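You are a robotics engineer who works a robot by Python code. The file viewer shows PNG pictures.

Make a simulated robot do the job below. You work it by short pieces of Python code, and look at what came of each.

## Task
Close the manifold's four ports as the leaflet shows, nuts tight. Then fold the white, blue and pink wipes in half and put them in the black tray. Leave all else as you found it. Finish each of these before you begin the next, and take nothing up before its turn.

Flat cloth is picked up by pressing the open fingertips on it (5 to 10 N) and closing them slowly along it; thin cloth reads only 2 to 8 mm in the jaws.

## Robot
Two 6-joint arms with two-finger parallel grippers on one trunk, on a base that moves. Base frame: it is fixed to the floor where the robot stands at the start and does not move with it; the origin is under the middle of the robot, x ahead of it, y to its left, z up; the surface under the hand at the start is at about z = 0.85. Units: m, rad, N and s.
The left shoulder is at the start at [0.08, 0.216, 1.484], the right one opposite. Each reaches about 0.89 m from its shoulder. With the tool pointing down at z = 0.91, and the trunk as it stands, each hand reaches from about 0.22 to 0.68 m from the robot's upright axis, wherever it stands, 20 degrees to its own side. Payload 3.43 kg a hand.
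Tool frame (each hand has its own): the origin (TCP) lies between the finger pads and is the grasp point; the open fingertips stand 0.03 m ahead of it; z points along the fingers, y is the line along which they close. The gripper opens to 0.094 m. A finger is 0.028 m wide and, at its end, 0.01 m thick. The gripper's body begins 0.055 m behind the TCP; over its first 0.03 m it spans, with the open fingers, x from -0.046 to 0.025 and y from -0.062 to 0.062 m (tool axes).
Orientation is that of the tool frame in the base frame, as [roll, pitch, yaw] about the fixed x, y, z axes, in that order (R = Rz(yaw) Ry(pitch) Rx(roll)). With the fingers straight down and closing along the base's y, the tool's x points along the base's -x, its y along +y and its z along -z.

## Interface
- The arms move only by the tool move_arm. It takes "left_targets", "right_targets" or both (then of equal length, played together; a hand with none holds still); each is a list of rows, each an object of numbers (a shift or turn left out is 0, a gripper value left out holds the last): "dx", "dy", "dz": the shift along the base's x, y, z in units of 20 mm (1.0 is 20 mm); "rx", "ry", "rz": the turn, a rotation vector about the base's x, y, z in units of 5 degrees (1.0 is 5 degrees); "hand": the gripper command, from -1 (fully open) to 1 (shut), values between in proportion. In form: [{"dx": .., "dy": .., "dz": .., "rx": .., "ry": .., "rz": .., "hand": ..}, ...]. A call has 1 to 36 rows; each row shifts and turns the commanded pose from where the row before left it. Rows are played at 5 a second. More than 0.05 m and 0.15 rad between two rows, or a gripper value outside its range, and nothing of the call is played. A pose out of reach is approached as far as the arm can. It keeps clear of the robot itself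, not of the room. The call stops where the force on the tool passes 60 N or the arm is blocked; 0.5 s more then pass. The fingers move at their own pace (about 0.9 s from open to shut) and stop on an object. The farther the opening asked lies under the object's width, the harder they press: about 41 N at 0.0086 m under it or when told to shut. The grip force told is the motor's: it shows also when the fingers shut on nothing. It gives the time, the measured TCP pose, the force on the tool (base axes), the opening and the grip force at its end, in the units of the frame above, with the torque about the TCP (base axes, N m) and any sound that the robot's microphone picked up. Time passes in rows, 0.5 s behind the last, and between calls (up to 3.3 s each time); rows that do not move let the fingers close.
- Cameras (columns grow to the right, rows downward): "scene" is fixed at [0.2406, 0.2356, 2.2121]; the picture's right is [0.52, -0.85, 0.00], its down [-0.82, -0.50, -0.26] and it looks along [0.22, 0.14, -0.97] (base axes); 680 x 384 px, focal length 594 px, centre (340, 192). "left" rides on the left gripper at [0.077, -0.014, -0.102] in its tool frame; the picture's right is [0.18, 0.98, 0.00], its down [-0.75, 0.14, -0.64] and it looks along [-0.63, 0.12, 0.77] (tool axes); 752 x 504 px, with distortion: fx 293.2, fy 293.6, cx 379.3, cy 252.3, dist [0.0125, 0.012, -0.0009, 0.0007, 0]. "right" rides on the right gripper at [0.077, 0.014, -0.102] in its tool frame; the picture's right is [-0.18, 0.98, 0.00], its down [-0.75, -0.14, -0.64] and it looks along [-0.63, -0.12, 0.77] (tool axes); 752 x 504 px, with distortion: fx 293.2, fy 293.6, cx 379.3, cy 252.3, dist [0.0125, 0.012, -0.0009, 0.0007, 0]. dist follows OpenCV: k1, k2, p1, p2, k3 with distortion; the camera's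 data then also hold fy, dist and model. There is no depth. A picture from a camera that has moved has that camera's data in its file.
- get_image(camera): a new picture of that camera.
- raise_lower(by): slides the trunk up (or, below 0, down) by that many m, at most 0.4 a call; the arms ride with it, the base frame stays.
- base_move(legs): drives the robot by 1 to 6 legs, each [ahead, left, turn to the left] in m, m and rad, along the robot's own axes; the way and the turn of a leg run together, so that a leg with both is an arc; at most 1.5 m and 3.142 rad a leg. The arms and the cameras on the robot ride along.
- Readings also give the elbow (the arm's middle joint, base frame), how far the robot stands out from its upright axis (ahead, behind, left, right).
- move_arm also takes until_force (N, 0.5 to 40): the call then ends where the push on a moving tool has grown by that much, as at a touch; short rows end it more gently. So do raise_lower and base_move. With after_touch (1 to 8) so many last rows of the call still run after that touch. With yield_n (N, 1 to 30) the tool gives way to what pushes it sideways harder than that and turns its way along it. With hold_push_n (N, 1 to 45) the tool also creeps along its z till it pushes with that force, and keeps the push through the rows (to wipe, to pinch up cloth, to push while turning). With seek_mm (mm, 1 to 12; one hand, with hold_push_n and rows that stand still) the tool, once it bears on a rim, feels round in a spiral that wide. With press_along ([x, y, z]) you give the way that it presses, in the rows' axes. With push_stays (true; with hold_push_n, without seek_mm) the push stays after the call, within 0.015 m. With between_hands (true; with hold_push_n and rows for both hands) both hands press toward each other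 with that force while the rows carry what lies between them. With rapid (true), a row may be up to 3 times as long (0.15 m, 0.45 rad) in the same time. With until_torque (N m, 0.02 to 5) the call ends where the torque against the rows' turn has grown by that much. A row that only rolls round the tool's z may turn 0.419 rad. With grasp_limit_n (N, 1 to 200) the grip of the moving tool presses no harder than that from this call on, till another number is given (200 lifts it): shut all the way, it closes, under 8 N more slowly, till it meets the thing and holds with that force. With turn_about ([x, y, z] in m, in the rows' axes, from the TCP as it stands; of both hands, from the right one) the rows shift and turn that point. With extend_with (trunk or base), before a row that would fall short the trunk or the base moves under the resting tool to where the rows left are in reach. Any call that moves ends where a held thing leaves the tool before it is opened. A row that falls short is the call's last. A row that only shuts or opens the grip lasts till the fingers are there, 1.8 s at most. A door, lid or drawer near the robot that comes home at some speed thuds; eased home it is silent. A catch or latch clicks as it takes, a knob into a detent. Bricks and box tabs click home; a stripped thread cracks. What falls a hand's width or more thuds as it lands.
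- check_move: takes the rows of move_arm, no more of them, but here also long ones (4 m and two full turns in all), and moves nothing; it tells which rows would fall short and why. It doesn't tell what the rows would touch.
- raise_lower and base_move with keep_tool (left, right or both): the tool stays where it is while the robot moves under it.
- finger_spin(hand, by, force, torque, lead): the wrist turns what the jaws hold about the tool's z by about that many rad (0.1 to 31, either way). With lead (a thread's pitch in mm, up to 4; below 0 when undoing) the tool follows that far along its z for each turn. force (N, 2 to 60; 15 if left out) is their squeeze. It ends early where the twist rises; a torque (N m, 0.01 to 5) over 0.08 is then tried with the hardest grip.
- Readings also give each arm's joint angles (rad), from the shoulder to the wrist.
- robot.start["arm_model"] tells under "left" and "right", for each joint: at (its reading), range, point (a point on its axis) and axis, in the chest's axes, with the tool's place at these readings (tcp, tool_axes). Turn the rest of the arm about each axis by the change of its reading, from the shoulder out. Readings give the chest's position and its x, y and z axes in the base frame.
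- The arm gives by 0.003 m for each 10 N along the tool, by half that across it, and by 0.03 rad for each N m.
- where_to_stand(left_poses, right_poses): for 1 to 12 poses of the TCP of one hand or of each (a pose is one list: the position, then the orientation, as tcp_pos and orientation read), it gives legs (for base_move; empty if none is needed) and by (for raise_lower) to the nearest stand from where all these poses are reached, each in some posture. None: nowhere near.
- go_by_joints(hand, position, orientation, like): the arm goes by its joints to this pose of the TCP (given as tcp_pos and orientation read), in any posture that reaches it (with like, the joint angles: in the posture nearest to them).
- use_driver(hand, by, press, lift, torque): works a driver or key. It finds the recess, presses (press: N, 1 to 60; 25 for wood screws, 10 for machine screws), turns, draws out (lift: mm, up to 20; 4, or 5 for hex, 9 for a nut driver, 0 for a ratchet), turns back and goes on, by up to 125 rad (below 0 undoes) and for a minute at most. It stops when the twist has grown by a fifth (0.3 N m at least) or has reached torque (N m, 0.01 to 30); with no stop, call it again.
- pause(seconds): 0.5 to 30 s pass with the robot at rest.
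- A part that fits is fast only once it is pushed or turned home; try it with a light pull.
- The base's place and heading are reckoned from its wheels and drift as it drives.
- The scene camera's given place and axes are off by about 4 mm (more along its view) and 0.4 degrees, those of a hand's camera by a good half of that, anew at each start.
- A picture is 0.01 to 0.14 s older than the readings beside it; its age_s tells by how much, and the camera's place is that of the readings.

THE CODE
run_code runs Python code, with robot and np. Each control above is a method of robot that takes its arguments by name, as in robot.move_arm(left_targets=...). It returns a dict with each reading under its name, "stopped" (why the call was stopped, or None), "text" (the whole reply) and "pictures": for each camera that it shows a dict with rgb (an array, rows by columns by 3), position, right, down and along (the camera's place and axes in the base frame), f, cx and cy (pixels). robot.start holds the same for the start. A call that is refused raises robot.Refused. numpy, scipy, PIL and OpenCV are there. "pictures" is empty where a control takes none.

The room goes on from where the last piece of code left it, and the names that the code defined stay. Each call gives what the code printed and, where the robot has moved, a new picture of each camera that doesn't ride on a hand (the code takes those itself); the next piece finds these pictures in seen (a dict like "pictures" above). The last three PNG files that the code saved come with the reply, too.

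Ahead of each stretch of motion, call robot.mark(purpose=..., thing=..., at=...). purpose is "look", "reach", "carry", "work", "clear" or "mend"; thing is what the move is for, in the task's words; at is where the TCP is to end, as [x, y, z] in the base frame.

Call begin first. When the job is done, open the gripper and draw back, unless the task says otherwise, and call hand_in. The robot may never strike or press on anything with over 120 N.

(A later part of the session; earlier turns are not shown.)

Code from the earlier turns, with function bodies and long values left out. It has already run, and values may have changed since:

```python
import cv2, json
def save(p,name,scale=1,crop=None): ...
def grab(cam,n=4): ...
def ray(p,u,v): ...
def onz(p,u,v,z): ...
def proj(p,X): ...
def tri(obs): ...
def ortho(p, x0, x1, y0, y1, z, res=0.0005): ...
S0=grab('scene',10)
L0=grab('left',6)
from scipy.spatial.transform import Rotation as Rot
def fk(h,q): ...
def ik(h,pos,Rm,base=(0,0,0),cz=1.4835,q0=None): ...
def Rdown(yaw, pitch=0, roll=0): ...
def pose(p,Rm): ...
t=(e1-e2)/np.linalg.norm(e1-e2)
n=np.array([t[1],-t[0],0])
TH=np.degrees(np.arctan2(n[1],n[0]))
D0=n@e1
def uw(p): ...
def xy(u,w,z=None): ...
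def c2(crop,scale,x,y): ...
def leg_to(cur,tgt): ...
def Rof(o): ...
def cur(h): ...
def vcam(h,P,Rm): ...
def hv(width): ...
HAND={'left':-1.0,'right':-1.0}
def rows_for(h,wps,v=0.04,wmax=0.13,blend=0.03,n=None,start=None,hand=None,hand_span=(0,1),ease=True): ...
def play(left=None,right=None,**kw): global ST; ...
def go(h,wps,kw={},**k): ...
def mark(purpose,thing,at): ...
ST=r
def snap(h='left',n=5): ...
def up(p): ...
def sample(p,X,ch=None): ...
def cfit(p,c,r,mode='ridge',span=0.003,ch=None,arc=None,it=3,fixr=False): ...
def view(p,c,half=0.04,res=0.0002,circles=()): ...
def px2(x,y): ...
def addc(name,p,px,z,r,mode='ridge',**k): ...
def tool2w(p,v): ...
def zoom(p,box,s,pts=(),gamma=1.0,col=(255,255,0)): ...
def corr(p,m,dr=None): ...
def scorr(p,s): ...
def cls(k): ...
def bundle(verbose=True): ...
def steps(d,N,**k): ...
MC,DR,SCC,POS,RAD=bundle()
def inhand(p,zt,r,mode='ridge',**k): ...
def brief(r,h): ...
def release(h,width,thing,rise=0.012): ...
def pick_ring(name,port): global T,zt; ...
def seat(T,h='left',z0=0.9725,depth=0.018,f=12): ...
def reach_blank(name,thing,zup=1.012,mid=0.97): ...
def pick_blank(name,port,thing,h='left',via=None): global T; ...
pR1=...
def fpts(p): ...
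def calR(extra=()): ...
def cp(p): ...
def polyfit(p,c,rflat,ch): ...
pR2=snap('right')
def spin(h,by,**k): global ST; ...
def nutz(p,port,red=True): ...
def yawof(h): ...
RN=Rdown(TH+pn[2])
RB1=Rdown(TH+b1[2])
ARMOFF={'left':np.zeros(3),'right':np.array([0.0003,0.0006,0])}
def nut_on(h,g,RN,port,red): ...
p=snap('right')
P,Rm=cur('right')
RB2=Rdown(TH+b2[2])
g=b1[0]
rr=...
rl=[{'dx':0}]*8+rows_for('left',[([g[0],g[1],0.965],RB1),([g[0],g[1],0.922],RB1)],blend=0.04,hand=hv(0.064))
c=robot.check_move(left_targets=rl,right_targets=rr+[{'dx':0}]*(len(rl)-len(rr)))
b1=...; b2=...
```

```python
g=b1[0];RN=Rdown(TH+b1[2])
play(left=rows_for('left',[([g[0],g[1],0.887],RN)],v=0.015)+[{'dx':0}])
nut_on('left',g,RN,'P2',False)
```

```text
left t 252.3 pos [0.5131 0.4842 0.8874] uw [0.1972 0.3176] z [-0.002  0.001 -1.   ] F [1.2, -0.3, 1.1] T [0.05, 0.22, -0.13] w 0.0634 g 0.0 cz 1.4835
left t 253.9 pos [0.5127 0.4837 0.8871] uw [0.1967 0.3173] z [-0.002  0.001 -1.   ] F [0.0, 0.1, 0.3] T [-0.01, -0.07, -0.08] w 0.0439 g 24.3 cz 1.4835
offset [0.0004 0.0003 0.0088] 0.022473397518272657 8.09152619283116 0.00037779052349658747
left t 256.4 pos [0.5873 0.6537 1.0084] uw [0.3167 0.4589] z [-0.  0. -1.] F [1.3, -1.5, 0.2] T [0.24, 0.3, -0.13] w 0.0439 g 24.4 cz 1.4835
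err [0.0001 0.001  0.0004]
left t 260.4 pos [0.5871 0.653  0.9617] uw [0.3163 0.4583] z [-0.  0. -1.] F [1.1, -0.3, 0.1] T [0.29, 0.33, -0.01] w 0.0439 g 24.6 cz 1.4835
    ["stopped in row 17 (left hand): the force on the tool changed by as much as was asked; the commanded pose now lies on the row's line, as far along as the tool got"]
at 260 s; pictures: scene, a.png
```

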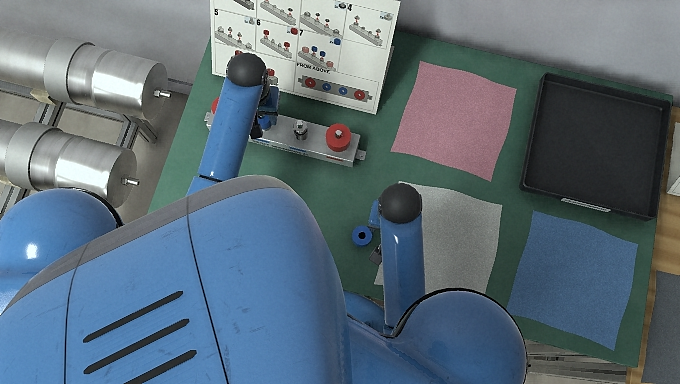

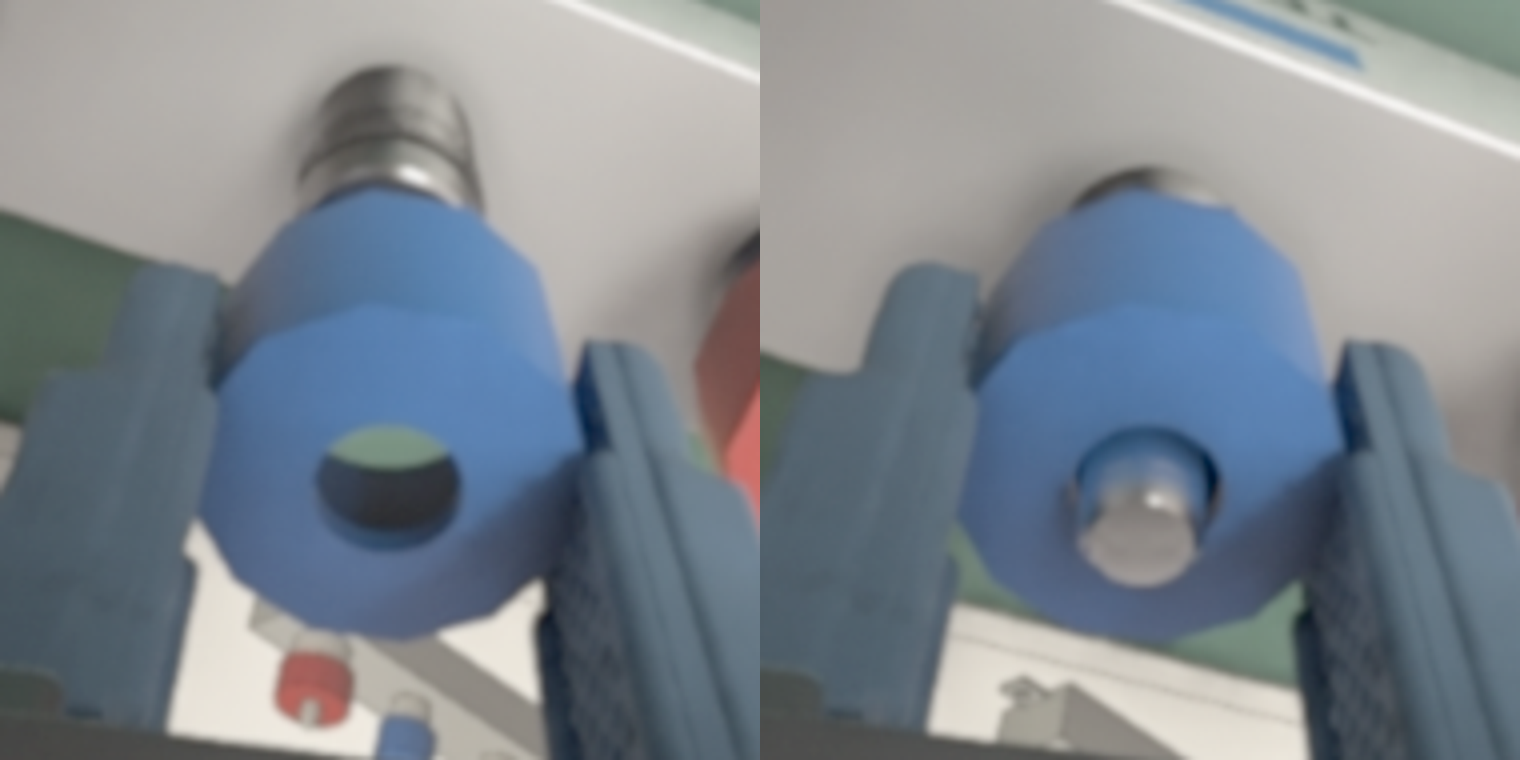

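```python
mark('work','blue nut',np.r_[POS['P2'][:2],0.9557])
r=spin('left',26,force=20,lead=2.0,torque=1.2)
HAND['left']=hv(ST['left_grip_width'])
p=snap('left');save(p,'l.png',1.5)
print(polyfit(cp(p),np.r_[POS['P2'][:2],0.947],0.0222,(-1,0,1)),yawof('left'))
```

```text
left t 319.8 pos [0.5854 0.652  0.9548] uw [0.3144 0.4578] z [ 0.003  0.01  -1.   ] F [0.6, -0.8, 0.3] T [0.05, 0.2, -0.21] w 0.0666 g 0.1 cz 1.4835
    ['fingers rolled: 19.199', 'strokes: 10', 'stopped: it turns too hard, or the strokes slip, at about 1.13 N m']
   joints [-0.028, 0.195, 0.0, 1.567, -0.009, -1.758, 0.675] yaw 37.54070286068831
(array([0.5866, 0.6538, 0.947 ]), np.float64(0.02223981840626097), np.float64(13.926484670949183), 0.00013077451490148273) 37.54070286068833
at 320 s; pictures: scene, l.png
```

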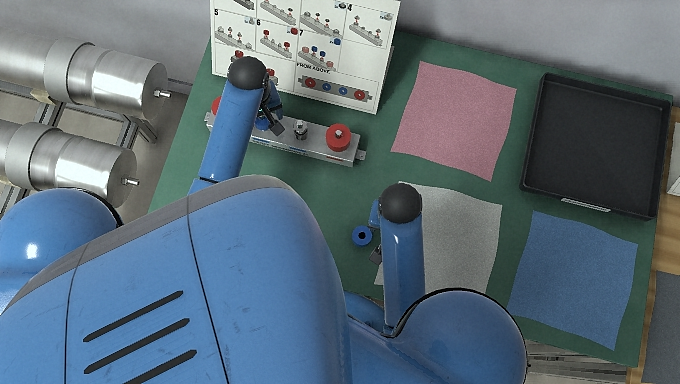

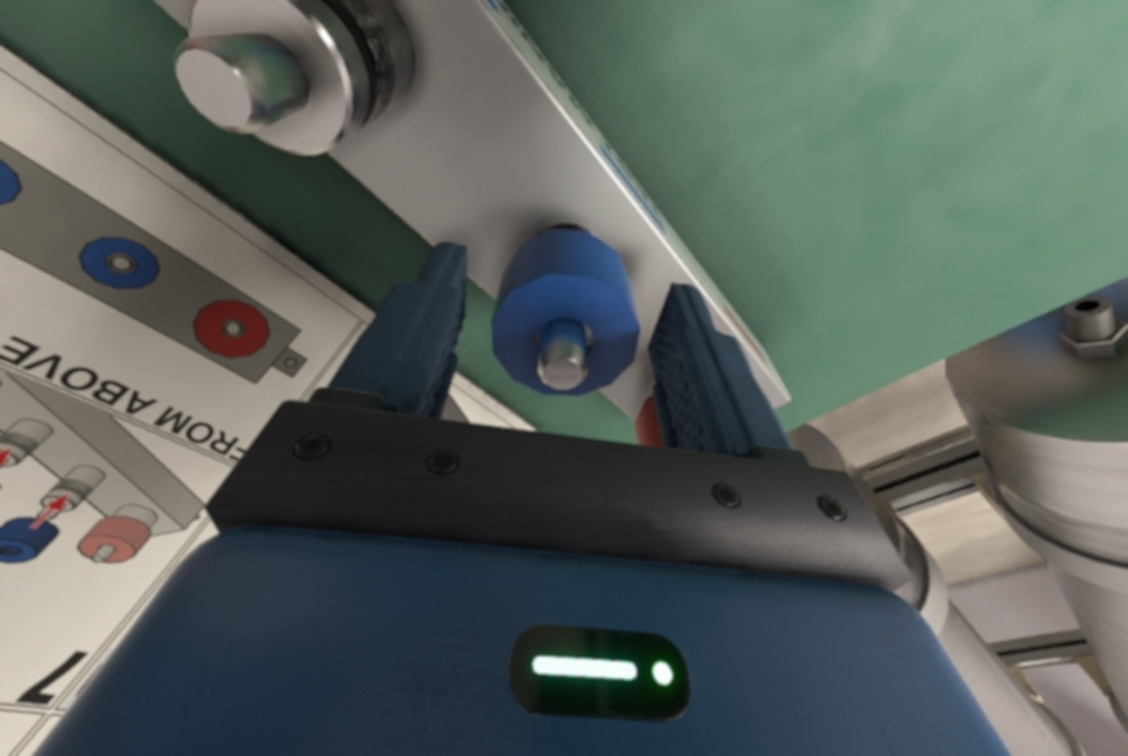

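```python
P,Rm=cur('left');g=b2[0];RN=Rdown(TH+b2[2])
rl=rows_for('left',[([P[0],P[1],1.018],Rm),(xy(0.12,0.48,1.0),Rdown(TH-60))],blend=0.03,wmax=0.145)
rr=[{'dx':0}]*max(0,len(rl)-9)+rows_for('right',[([g[0],g[1],0.94],RN),([g[0],g[1],0.887],RN)],v=0.025,blend=0.03)+[{'dx':0}]
N=max(len(rl),len(rr))
c=robot.check_move(left_targets=rl+[{'dx':0}]*(N-len(rl)),right_targets=rr+[{'dx':0}]*(N-len(rr)));print(len(rl),len(rr),c['text'])
if 'short' not in c['text']:
    mark('reach','blue nut',[g[0],g[1],0.887])
    play(left=rl,right=rr)
    p=snap('right');print(polyfit(cp(p),g,0.0222,(-1,0,1)),g);save(p,'r.png',1.2)
```

```text
16 16 every row is in reach
left t 323.5 pos [0.3931 0.6175 1.0003] uw [0.1202 0.4796] z [ 0.001 -0.003 -1.   ] F [1.5, -2.1, -0.8] T [0.33, 0.08, 0.04] w 0.0666 g 0.1 cz 1.4835
right t 323.5 pos [0.4828 0.3213 0.8875] uw [0.1217 0.1702] z [ 0.002  0.002 -1.   ] F [0.1, 1.3, -2.7] T [-0.21, -0.19, -0.02] w 0.0637 g 0.0 cz 1.4835
(array([0.4836, 0.3214, 0.8783]), np.float64(0.022597519117306866), np.float64(1.3836714735738944), 8.464350880251284e-05) [0.4828 0.3216 0.8783]
at 323 s; pictures: scene, r.png
```

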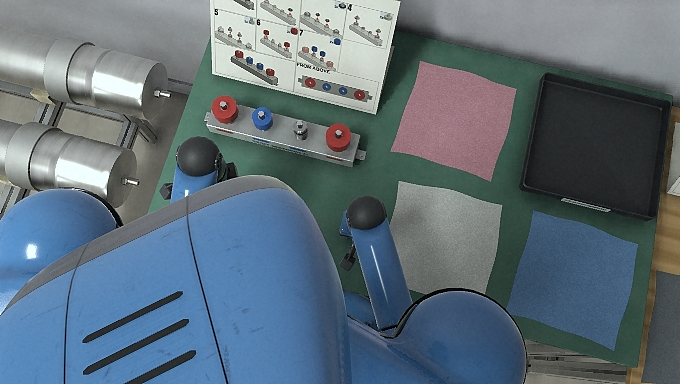

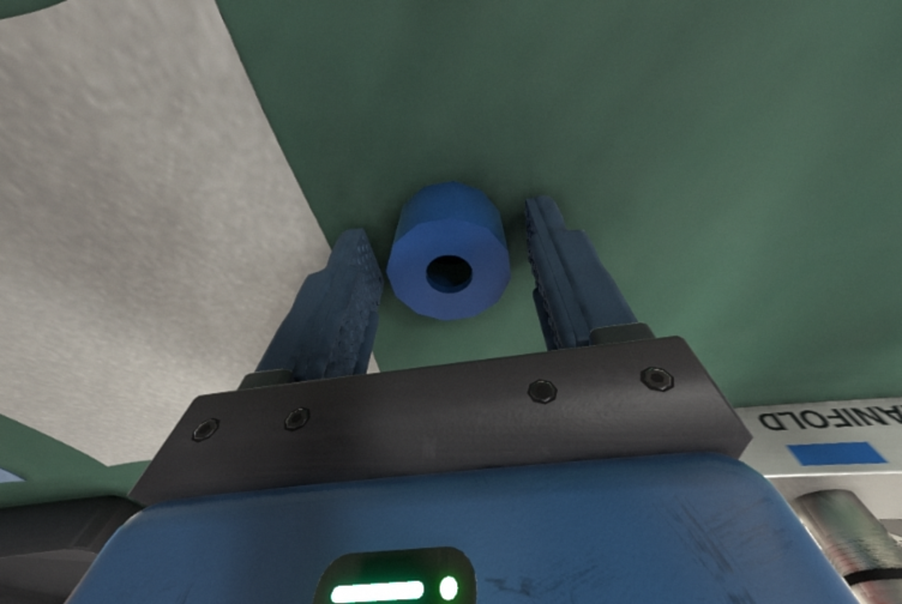

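```python
nut_on('right',g,RN,'P3',False)
```

```text
right t 325.2 pos [0.4831 0.3215 0.8872] uw [0.122  0.1703] z [ 0.001  0.002 -1.   ] F [0.2, 0.8, -2.5] T [-0.17, -0.16, -0.03] w 0.0439 g 24.7 cz 1.4835
offset [-0.0008 -0.0006  0.0089] 0.022618867728293104 1.750868852233502 0.00020090874847862594
right t 328.3 pos [0.6116 0.5666 1.0085] uw [0.3151 0.3685] z [-0.002  0.001 -1.   ] F [-0.1, 0.9, -2.2] T [-0.12, -0.13, 0.03] w 0.0439 g 24.7 cz 1.4835
err [-0.0006 -0.      0.0005]
right t 332.0 pos [0.6118 0.5667 0.962 ] uw [0.3153 0.3686] z [-0.003 -0.001 -1.   ] F [-1.2, 2.8, 1.0] T [-0.36, -0.3, 0.06] w 0.0439 g 24.6 cz 1.4835
    ["stopped in row 16 (right hand): the force on the tool changed by as much as was asked; the commanded pose now lies on the row's line, as far along as the tool got"]
at 332 s; pictures: scene, a.png
```

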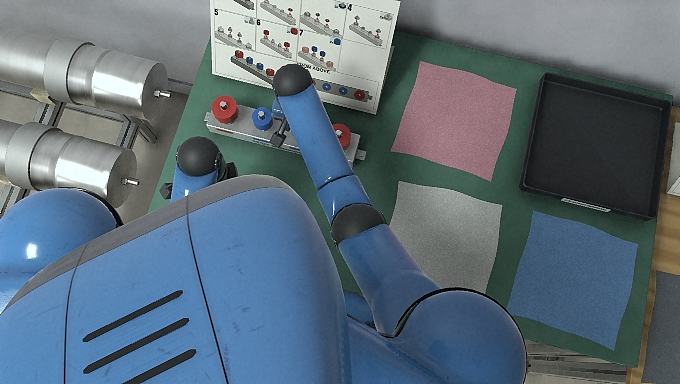

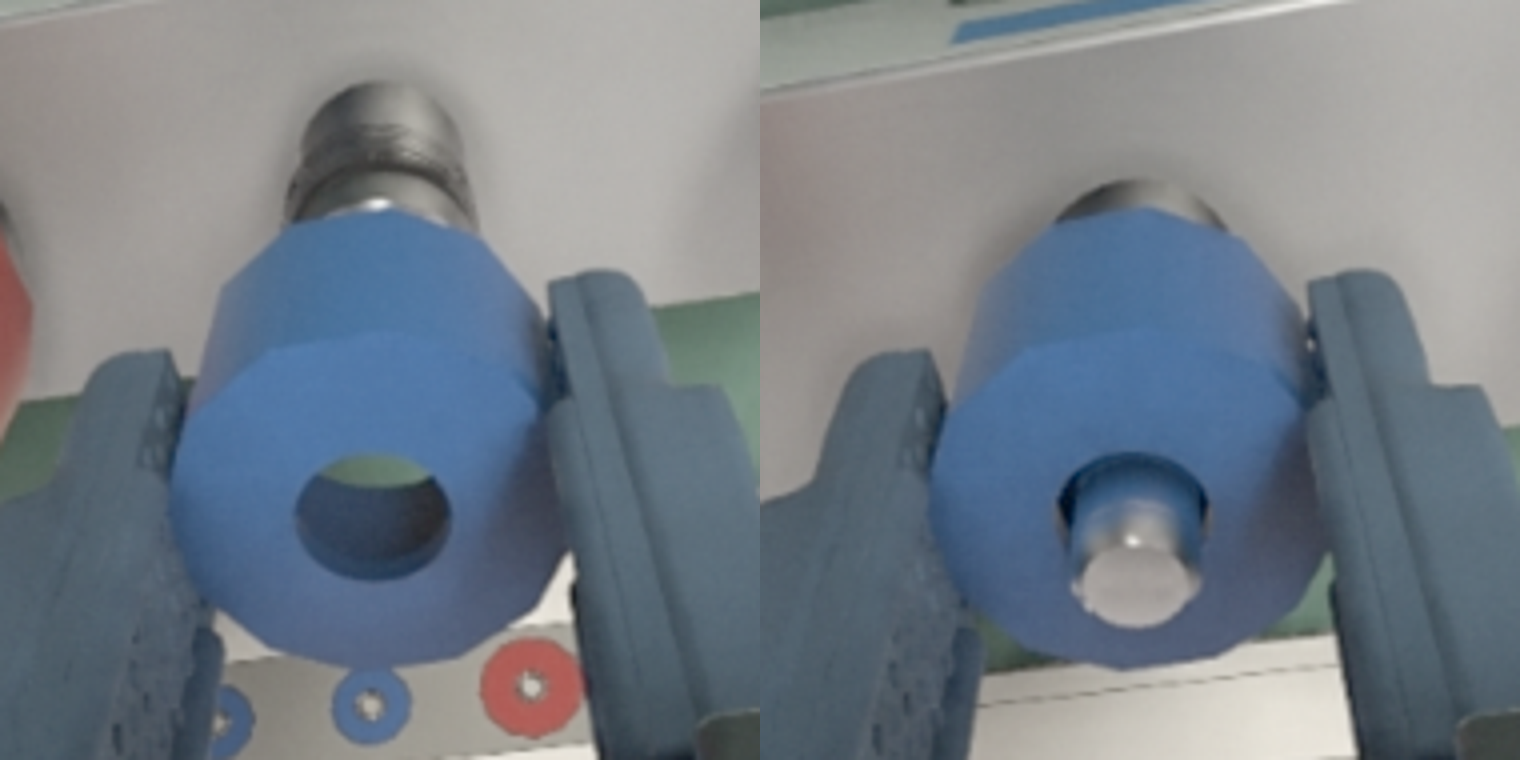

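```python
mark('work','blue nut',np.r_[POS['P3'][:2],0.9557])
r=spin('right',26,force=20,lead=2.0,torque=1.05)
HAND['right']=hv(ST['right_grip_width'])
p=snap('right');save(p,'r.png',1.5)
print(polyfit(cp(p),np.r_[POS['P3'][:2],0.947],0.0222,(-1,0,1)),yawof('right'))
```

```text
right t 390.8 pos [0.6114 0.5667 0.9546] uw [0.3149 0.3687] z [-0.    -0.003 -1.   ] F [0.1, 0.9, -1.4] T [-0.14, -0.18, 0.04] w 0.0671 g 0.1 cz 1.4835
    ['fingers rolled: 19.216', 'strokes: 10', 'stopped: the twist at the wrist rose to the torque asked for']
   joints [-0.661, 0.557, 0.0, 1.018, -0.003, -1.578, -0.988] yaw 94.83648237377064
(array([0.6122, 0.5665, 0.947 ]), np.float64(0.02252367544842007), np.float64(7.146363573448827), 0.0001017674781076186) 94.83648237377065
at 391 s; pictures: scene, r.png
```

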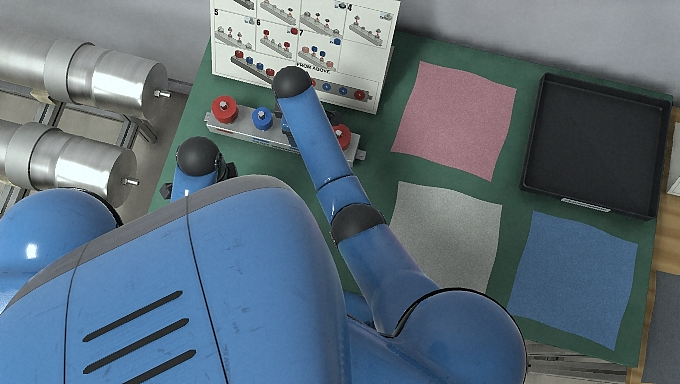

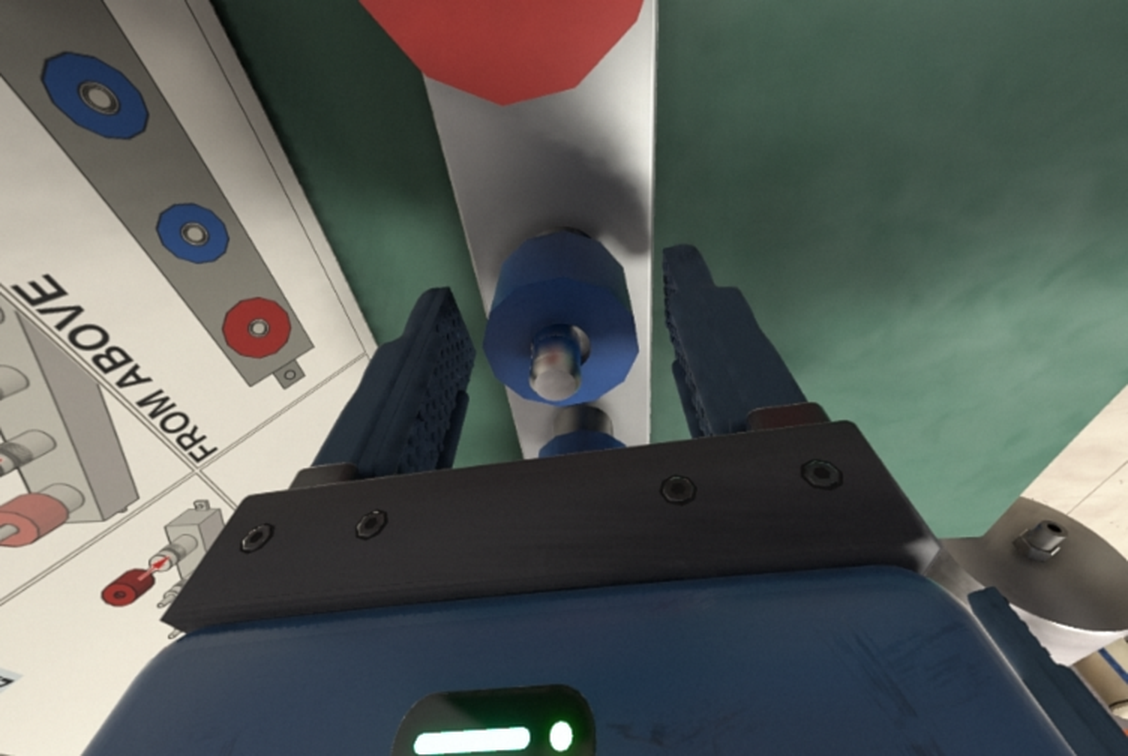

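```python
ZT=0.848
def topview(p,u0,u1,w0,w1,z=ZT,res=0.0007,grid=0.05):
    U,W=np.meshgrid(np.arange(u1,u0,-res),np.arange(w1,w0,-res),indexing='ij')
    X=(U+D0)[...,None]*n+W[...,None]*t;X[...,2]=z
    uv=proj(p,X.reshape(-1,3)).reshape(*U.shape,2).astype(np.float32)
    uv[((X-p['position'])@p['along'])<0.01]=-10
    im=cv2.remap(p['rgb'],uv[...,0],uv[...,1],cv2.INTER_CUBIC)
    if grid:
        o=im.copy()
        for u in np.arange(np.ceil(u0/grid)*grid,u1,grid):
            r=int(round((u1-u)/res));cv2.line(o,(0,r),(im.shape[1],r),(255,255,0),1);cv2.putText(im,'%.2f'%u,(0,r-2),0,0.4,(255,60,60),1)
        for w in np.arange(np.ceil(w0/grid)*grid,w1,grid):
            c=int(round((w1-w)/res));cv2.line(o,(c,0),(c,im.shape[0]),(255,255,0),1);cv2.putText(im,'%.2f'%w,(c+2,12),0,0.4,(255,60,60),1)
        im=cv2.addWeighted(im,0.7,o,0.3,0)
    return im
S2p=scorr(grab('scene',8),SCC);S0c=scorr(S0,SCC)
save(topview(S2p,-0.05,0.72,-0.55,0.3),'a.png',1.2)
save(topview(S0c,-0.05,0.72,-0.55,0.3),'b.png',1.2)
print('leg foot',uw(onz(S0c,513,346,0.0)),'left leg',uw(onz(S0c,230,270,0.0)))
for px,z in (((335,358),0.1),((315,356),0.1),((315,356),0.2),((350,360),0.15),((395,384),0.3)):
    P=onz(S0c,*px,z);print(px,z,np.hypot(*P[:2]),np.degrees(np.arctan2(P[1],P[0])))
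# tray rim height, from two right-camera pictures and the scene
print('rim near right',tri([(cp(pR1),80/1.5,543/1.5),(cp(pR2),17/1.5,606/1.5),(S0c,1640/2.5,545/2.5)]))
```

```text
leg foot [ 0.0371 -0.4473] left leg [0.0363 0.6203]
(335, 358) 0.1 0.31152492716321023 47.74417694316577
(315, 356) 0.1 0.3430502476600482 58.47527997023367
(315, 356) 0.2 0.34229296436199513 57.804048081840904
(350, 360) 0.15 0.29564000465553786 38.64036013295534
(395, 384) 0.3 0.245586256936494 7.9520288878865895
rim near right (array([ 0.8667, -0.2292,  0.8868]), [0.0010881586678371333, 0.0014247872442867977, 0.0023258362564605108])
at 391 s; pictures: a.png, b.png
```

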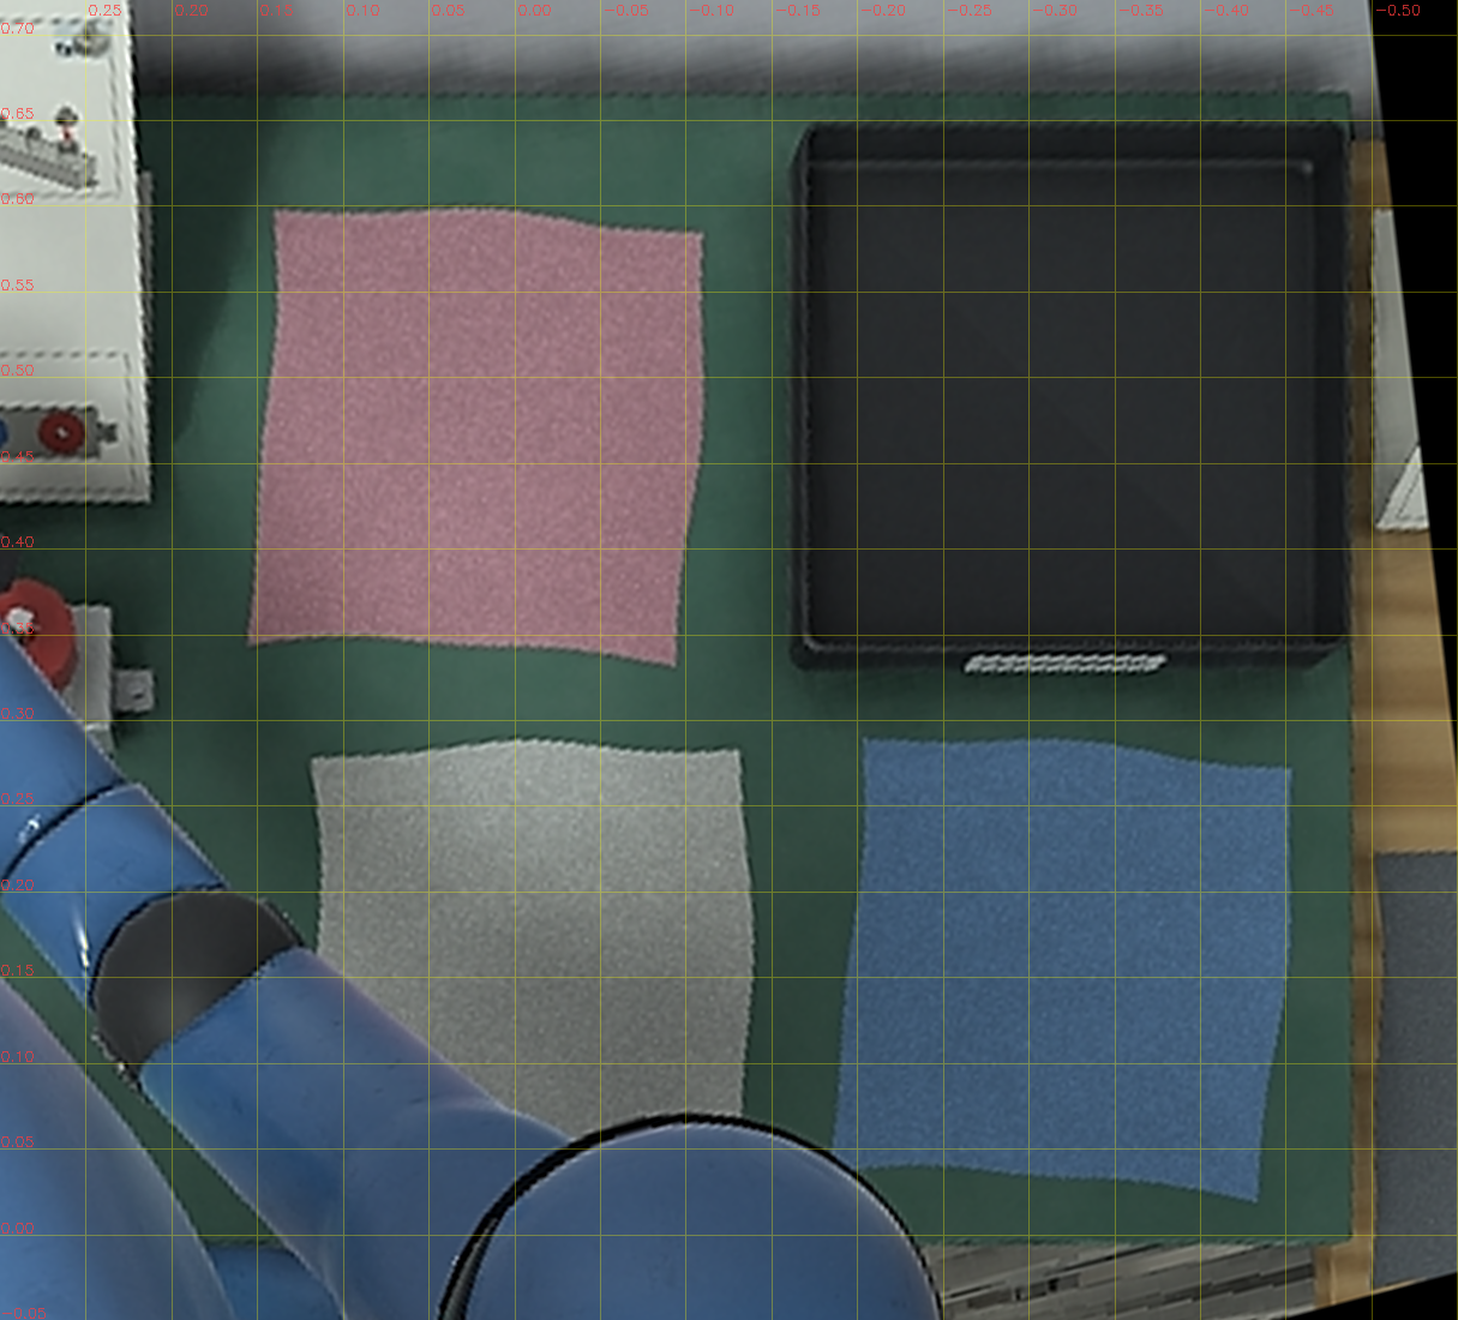

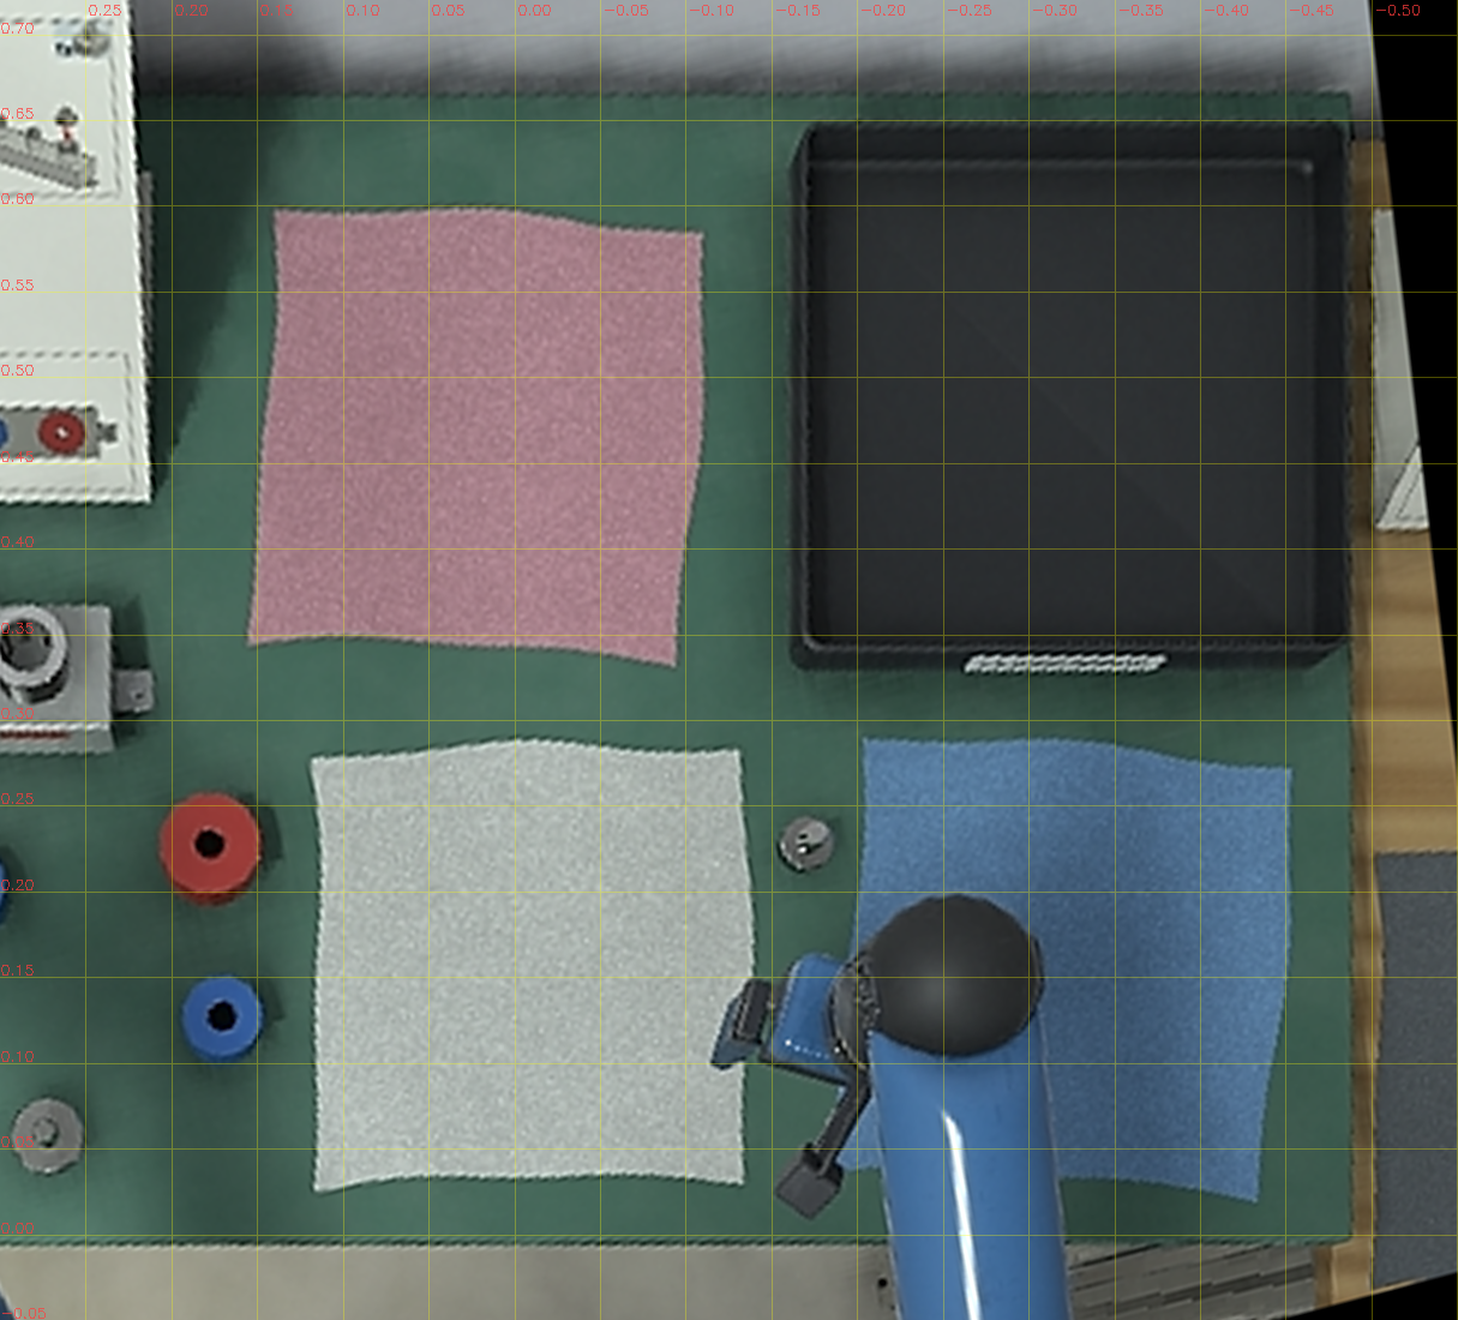

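```python
WIPE={'white':dict(FL=(0.277,0.119),FR=(0.282,-0.131),NR=(0.030,-0.133),NL=(0.026,0.117)),
'blue':dict(FL=(0.289,-0.204),FR=(0.271,-0.453),NR=(0.020,-0.433),NL=(0.038,-0.185)),
'pink':dict(FL=(0.597,0.140),FR=(0.583,-0.109),NR=(0.332,-0.094),NL=(0.345,0.155))}
SG={'left':1,'right':-1}
def RC(h,tilt=0,turn=0): return Rot.from_euler('z',turn,degrees=True).as_matrix()@Rot.from_rotvec(-np.radians(tilt)*t).as_matrix()@Rdown(TH-90*SG[h])
TIP=0.032
def tcp(u,w,ztip,Rm): return xy(u,w,ztip)-TIP*Rm[:,2]
def margin(h,P,Rm,base,cz):
    """reach margin (m) and wrist-pitch margin (rad), closed form"""
    Rb=Rot.from_euler('z',base[2]).as_matrix();sh=np.array([base[0],base[1],cz])+Rb@np.array([0.0797,0.2156*SG[h],0])
    Wp=P-0.205*Rm[:,2];d=Wp-sh;D=np.linalg.norm(d);a,b_=0.3643,0.3197
    if D>a+b_: return a+b_-D,0
    r=np.hypot(*d[:2]);el=np.arctan2(d[2],r)+np.arccos(np.clip((b_*b_+D*D-a*a)/(2*b_*D),-1,1))
    f=np.r_[np.cos(el)*d[:2]/r,np.sin(el)]
    return a+b_-D,2.007-np.arccos(f@Rm[:,2])
WC=-0.3135
def poses(names):
    out=[]
    for h in SG:
        s=SG[h]
        for k in names:
            if k=='tray':
                out+=[(h,tcp(0.575,WC+0.1*s,0.965,RC(h,35)),RC(h,35)),(h,tcp(0.48,WC+0.1*s,0.862,RC(h,40)),RC(h,40))]
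            else:
                c=np.mean(list(WIPE[k].values()),0)
                out+=[(h,tcp(c[0],c[1]+0.1*s,z,RC(h)),RC(h)) for z in (0.848,0.89)]
    return out
def clearance(u,w,hd):
    pts=[(0.296,39),(0.315,48),(0.345,57),(0.345,63),(0.315,72),(0.296,81)]
    leg=np.array([0.017,-0.427])-[u,w];m=np.linalg.norm(leg)-0.28
    for r,a in pts:
        a=np.radians(hd-a);p=np.array([u+r*np.cos(a),w+r*np.sin(a)]);m=min(m,np.linalg.norm(p-np.clip(p,[0.017,-0.467],[0.057,-0.427])))
    return m
def search(names,us=(-0.19,-0.17),top=6):
    ps=poses(names);res=[]
    for u in us:
        for w in np.arange(-0.2,0.08,0.02):
            for hd in range(-35,11,5):
                cl=clearance(u,w,hd)
                if cl<0.04 or np.hypot(0.017-u,-0.427-w)<0.32: continue
                bs=(*xy(u,w),np.radians(TH+hd))
                for cz in np.arange(1.3,1.49,0.02):
                    m=np.array([margin(h,P,Rm,bs,cz) for h,P,Rm in ps]).min(0);res.append((min(m[0],m[1]*0.3),u,w,hd,cz,cl,*m))
    for x in sorted(res,reverse=True)[:top]: print(names,np.round(x,3))
search(['white','blue','tray']);search(['pink','tray'],top=4);search(['white','blue','pink','tray'],top=4)
```

```text
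['white', 'blue', 'tray'] [  0.054  -0.17   -0.12  -10.      1.42    0.045   0.054   0.213]
['white', 'blue', 'tray'] [  0.046  -0.17   -0.12  -10.      1.44    0.045   0.046   0.277]
['white', 'blue', 'tray'] [  0.045  -0.17   -0.1   -10.      1.42    0.053   0.045   0.212]
['white', 'blue', 'tray'] [  0.044  -0.17   -0.12  -10.      1.4     0.045   0.062   0.147]
['white', 'blue', 'tray'] [  0.044  -0.17   -0.1   -10.      1.4     0.053   0.053   0.147]
['white', 'blue', 'tray'] [  0.044  -0.19   -0.12  -10.      1.4     0.057   0.045   0.147]
['pink', 'tray'] [ 0.034 -0.17  -0.08   0.     1.3    0.05   0.034  0.141]
['pink', 'tray'] [ 0.031 -0.17  -0.06  -5.     1.32   0.067  0.031  0.152]
['pink', 'tray'] [ 0.031 -0.17  -0.04  -5.     1.3    0.086  0.031  0.103]
['pink', 'tray'] [ 0.03  -0.17  -0.06  -5.     1.3    0.067  0.038  0.1  ]
['white', 'blue', 'pink', 'tray'] [ 0.013 -0.17  -0.08   0.     1.38   0.05   0.013  0.081]
['white', 'blue', 'pink', 'tray'] [ 0.009 -0.17  -0.04  -5.     1.38   0.086  0.009  0.081]
['white', 'blue', 'pink', 'tray'] [ 0.007 -0.17  -0.06  -5.     1.38   0.067  0.007  0.081]
['white', 'blue', 'pink', 'tray'] [ 0.006 -0.17  -0.08   0.     1.4    0.05   0.006  0.147]
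at 391 s; pictures: none, as the robot has not moved
```

```python
B2=(*xy(-0.175,-0.087),np.radians(TH-4));print('clear',clearance(-0.175,-0.087,-4))
for names,cz in ((['white','blue','tray'],1.42),(['pink','tray'],1.33)):
    print(names,np.array([margin(h,P,Rm,B2,cz) for h,P,Rm in poses(names)]).min(0))
def grasps(k,inset=0.024,shift=0.0):
    c={a:np.array(v) for a,v in WIPE[k].items()};Lm=(c['FL']+c['NL'])/2;Rm_=(c['FR']+c['NR'])/2
    d=(Lm-Rm_)/np.linalg.norm(Lm-Rm_);turn=np.degrees(np.arctan2(-d[0],d[1]))
    return {'left':Lm-inset*d+[shift,0],'right':Rm_+inset*d+[shift,0]},turn
G,turn=grasps('white',shift=0.001);print(G,turn)
def SE(bs):
    M=np.eye(4);M[:3,:3]=Rot.from_euler('z',bs[2]).as_matrix();M[:2,3]=bs[:2];return M
M=SE(ST['robot x, y, heading'])@np.linalg.inv(SE(B2))
pre={h:((M@np.r_[xy(*G[h],0.995),1])[:3],M[:3,:3]@RC(h,0,turn)) for h in SG}
P,Rm=cur('right')
rr=rows_for('right',[([P[0],P[1],1.02],Rm),((P+pre['right'][0])/2*[1,1,0]+[0,0,1.015],None),pre['right']],blend=0.03,hand=hv(0.062),hand_span=(0.4,1))
rl=rows_for('left',[pre['left']],n=len(rr),hand=hv(0.062))
c=robot.check_move(left_targets=rl,right_targets=rr);print(len(rl),len(rr),c['text'])
if 'short' not in c['text']:
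    mark('clear','blue nut',pre['right'][0])
    play(left=rl,right=rr)
    save(topview(scorr(grab('scene',6),SCC),0.2,0.45,0.2,0.65,z=0.947,res=0.0004,grid=0),'a.png')
```

```text
clear 0.04555917267535721
['white', 'blue', 'tray'] [0.0125 0.2131]
['pink', 'tray'] [0.018 0.196]
{'left': array([0.1529, 0.094 ]), 'right': array([ 0.1566, -0.108 ])} 1.0312126698879411
10 10 every row is in reach
left t 393.3 pos [0.4008 0.5939 0.9952] uw [0.1209 0.4548] z [ 0.001  0.001 -1.   ] F [-0.4, 0.5, -0.3] T [-0.02, -0.15, -0.12] w 0.0616 g 0.2 cz 1.4835
right t 393.3 pos [0.4755 0.4054 0.9951] uw [0.1387 0.2529] z [ 0.001  0.001 -1.   ] F [1.2, 1.7, -1.6] T [-0.23, 0.05, -0.1] w 0.0619 g 0.0 cz 1.4835
at 393 s; pictures: scene, a.png
```

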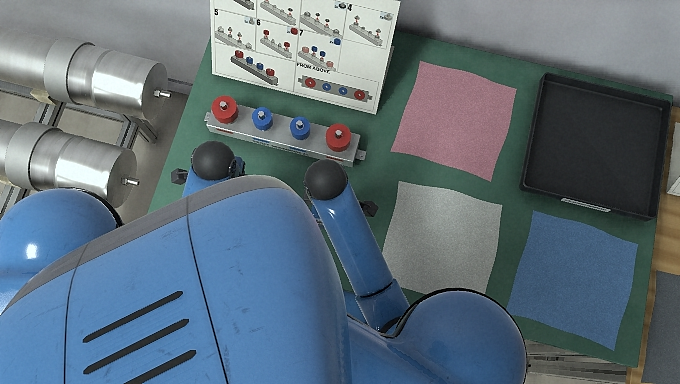

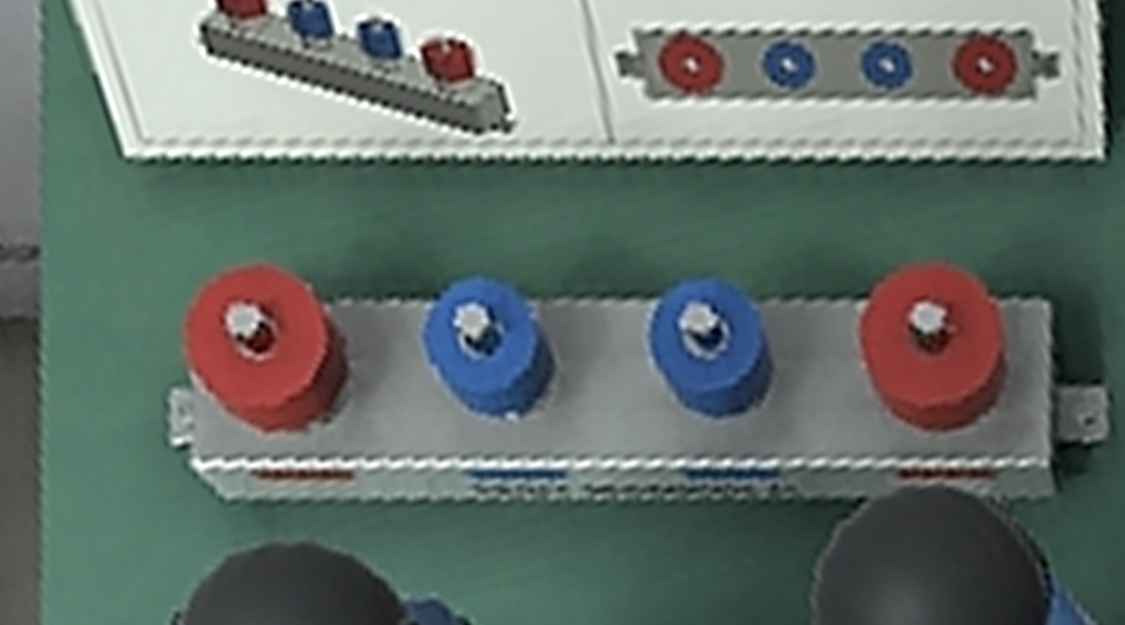

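```python
lg=leg_to(ST['robot x, y, heading'],B2);print(lg)
mark('reach','white wipe',xy(*G['left'],0.88))
ST=robot.base_move(legs=[lg]);brief(ST,'left');brief(ST,'right');print(ST['robot x, y, heading'],uw(ST['robot x, y, heading']),B2)
if not ST['stopped'] and 'short' not in ST['text'] and 'bump' not in ST['text']:
    ST=robot.raise_lower(by=-0.07);brief(ST,'left');brief(ST,'right')
pl=snap('left');pr=snap('right')
save(np.hstack([pl['rgb'],pr['rgb']]),'l.png')
save(np.hstack([topview(cp(x),-0.02,0.34,-0.2,0.18,res=0.0005) for x in (pl,pr)]),'a.png')
```

```text
[0.028700307746384983, -0.33600703135092236, -0.0744293849218455]
left t 395.5 pos [0.5359 0.2537 0.9957] uw [0.1533 0.0902] z [ 0.     0.005 -1.   ] F [0.4, -0.8, -0.2] T [-0.06, -0.01, 0.1] w 0.0616 g 0.1 cz 1.4835
right t 395.5 pos [0.5962 0.0602 0.995 ] uw [ 0.1558 -0.1124] z [-0.001  0.003 -1.   ] F [0.2, -0.8, -1.0] T [0.14, -0.14, -0.03] w 0.0619 g 0.0 cz 1.4835
[0.2727, -0.0066, 0.217] [-0.1733 -0.0841] (np.float64(0.2718697355552482), np.float64(-0.009827418722677436), np.float64(0.21957061507815448))
left t 396.9 pos [0.5353 0.2562 0.9258] uw [0.1534 0.0928] z [ 0.002  0.    -1.   ] F [0.5, -1.7, 1.1] T [0.15, 0.14, 0.04] w 0.0616 g 0.0 cz 1.4134
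right t 396.9 pos [0.5956 0.0627 0.9258] uw [ 0.156  -0.1099] z [-0. -0. -1.] F [0.0, -0.1, -0.4] T [-0.03, -0.15, -0.11] w 0.0619 g 0.1 cz 1.4134
at 397 s; pictures: scene, l.png, a.png
```

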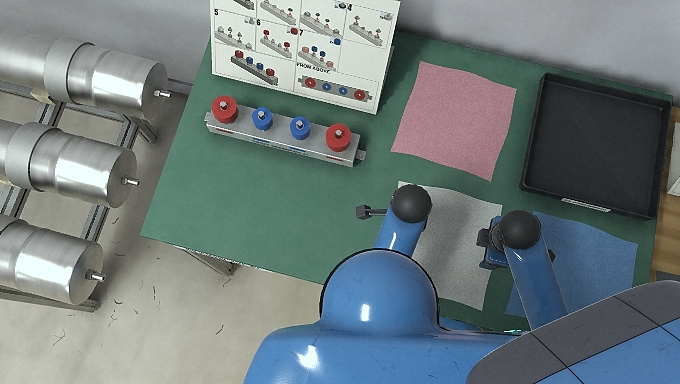

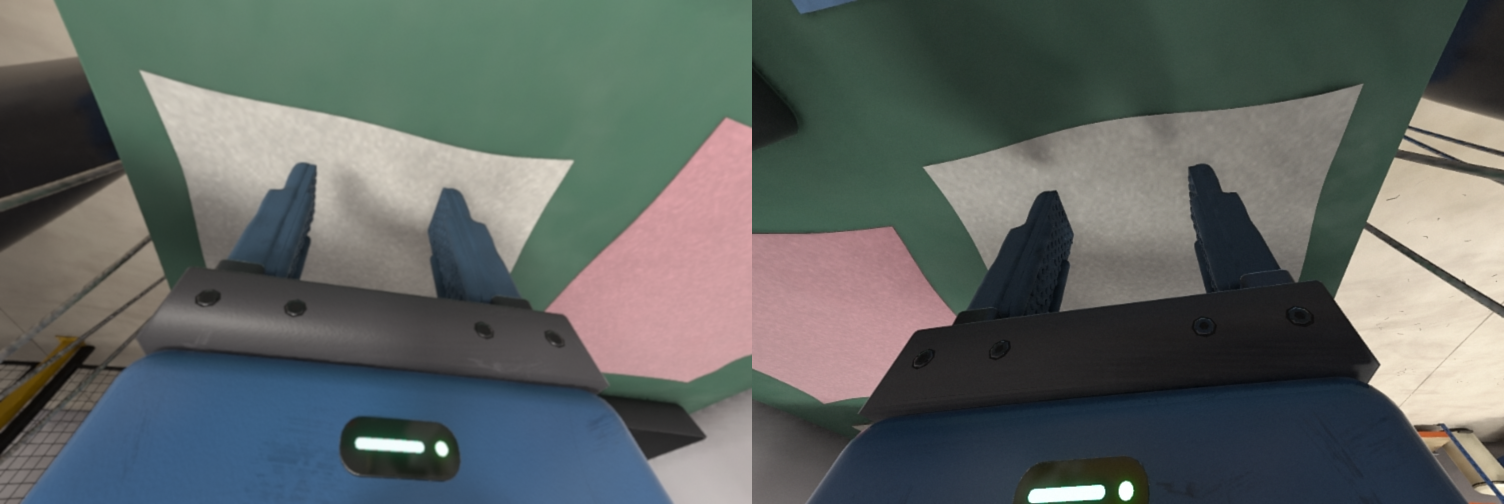

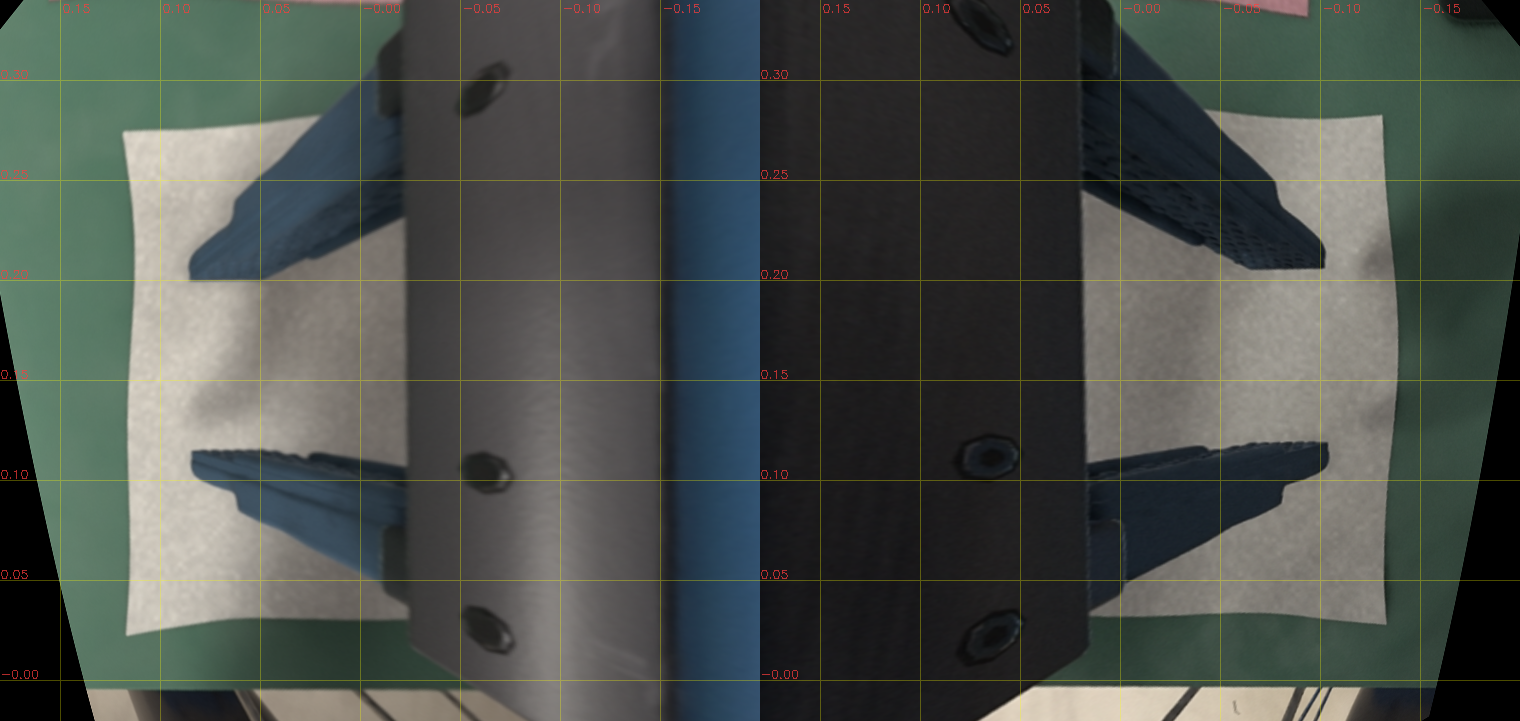

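```python
def both(wl,wr,kw={},n_=None,**k):
    N=max(len(rows_for('left',wl,**k)),len(rows_for('right',wr,**k)),n_ or 0)
    return rows_for('left',wl,n=N,**k),rows_for('right',wr,n=N,**k)
def pinch(G,turn,thing,w0=0.062):
    rl,rr=both([(xy(*G['left'],0.884),RC('left',0,turn))],[(xy(*G['right'],0.884),RC('right',0,turn))],v=0.018)
    play(left=rl,right=rr)
    mark('work',thing,xy(*G['left'],0.881))
    rows=[{'dx':0}]*3+[{'hand':float(x)} for x in np.linspace(hv(w0),1,13)[1:]]+[{'hand':1.0}]*2
    play(left=rows,right=[dict(x) for x in rows],hold_push_n=7,grasp_limit_n=200)
def look(gamma=0.8):
    pl=snap('left');pr=snap('right')
    save(np.hstack([zoom(x,(0,0,752,400),1,gamma=gamma) for x in (pl,pr)]),'l.png',1.15);return pl,pr
G={'left':np.array([0.151,0.089]),'right':np.array([0.156,-0.110])};turn=1.3
pinch(G,turn,'white wipe')
pl,pr=look()
```

```text
left t 398.4 pos [0.534  0.2524 0.8833] uw [0.1511 0.0895] z [-0.     0.002 -1.   ] F [1.2, -0.6, 1.1] T [-0.03, 0.08, 0.01] w 0.0616 g 0.0 cz 1.4133
right t 398.4 pos [0.5952 0.063  0.8836] uw [ 0.1557 -0.1095] z [ 0.    -0.002 -1.   ] F [0.4, 0.0, -0.8] T [0.07, -0.06, -0.14] w 0.0619 g 0.1 cz 1.4133
left t 407.0 pos [0.5343 0.252  0.8812] uw [0.1512 0.0891] z [ 0.002  0.004 -1.   ] F [2.2, 0.9, 5.3] T [0.13, -0.1, 0.07] w 0.0052 g 3.7 cz 1.4134
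right t 407.0 pos [0.5952 0.0639 0.8814] uw [ 0.1559 -0.1086] z [ 0.006 -0.    -1.   ] F [0.0, 0.8, 9.6] T [0.03, -0.07, -0.15] w 0.0073 g 9.7 cz 1.4134
at 407 s; pictures: scene, l.png
```

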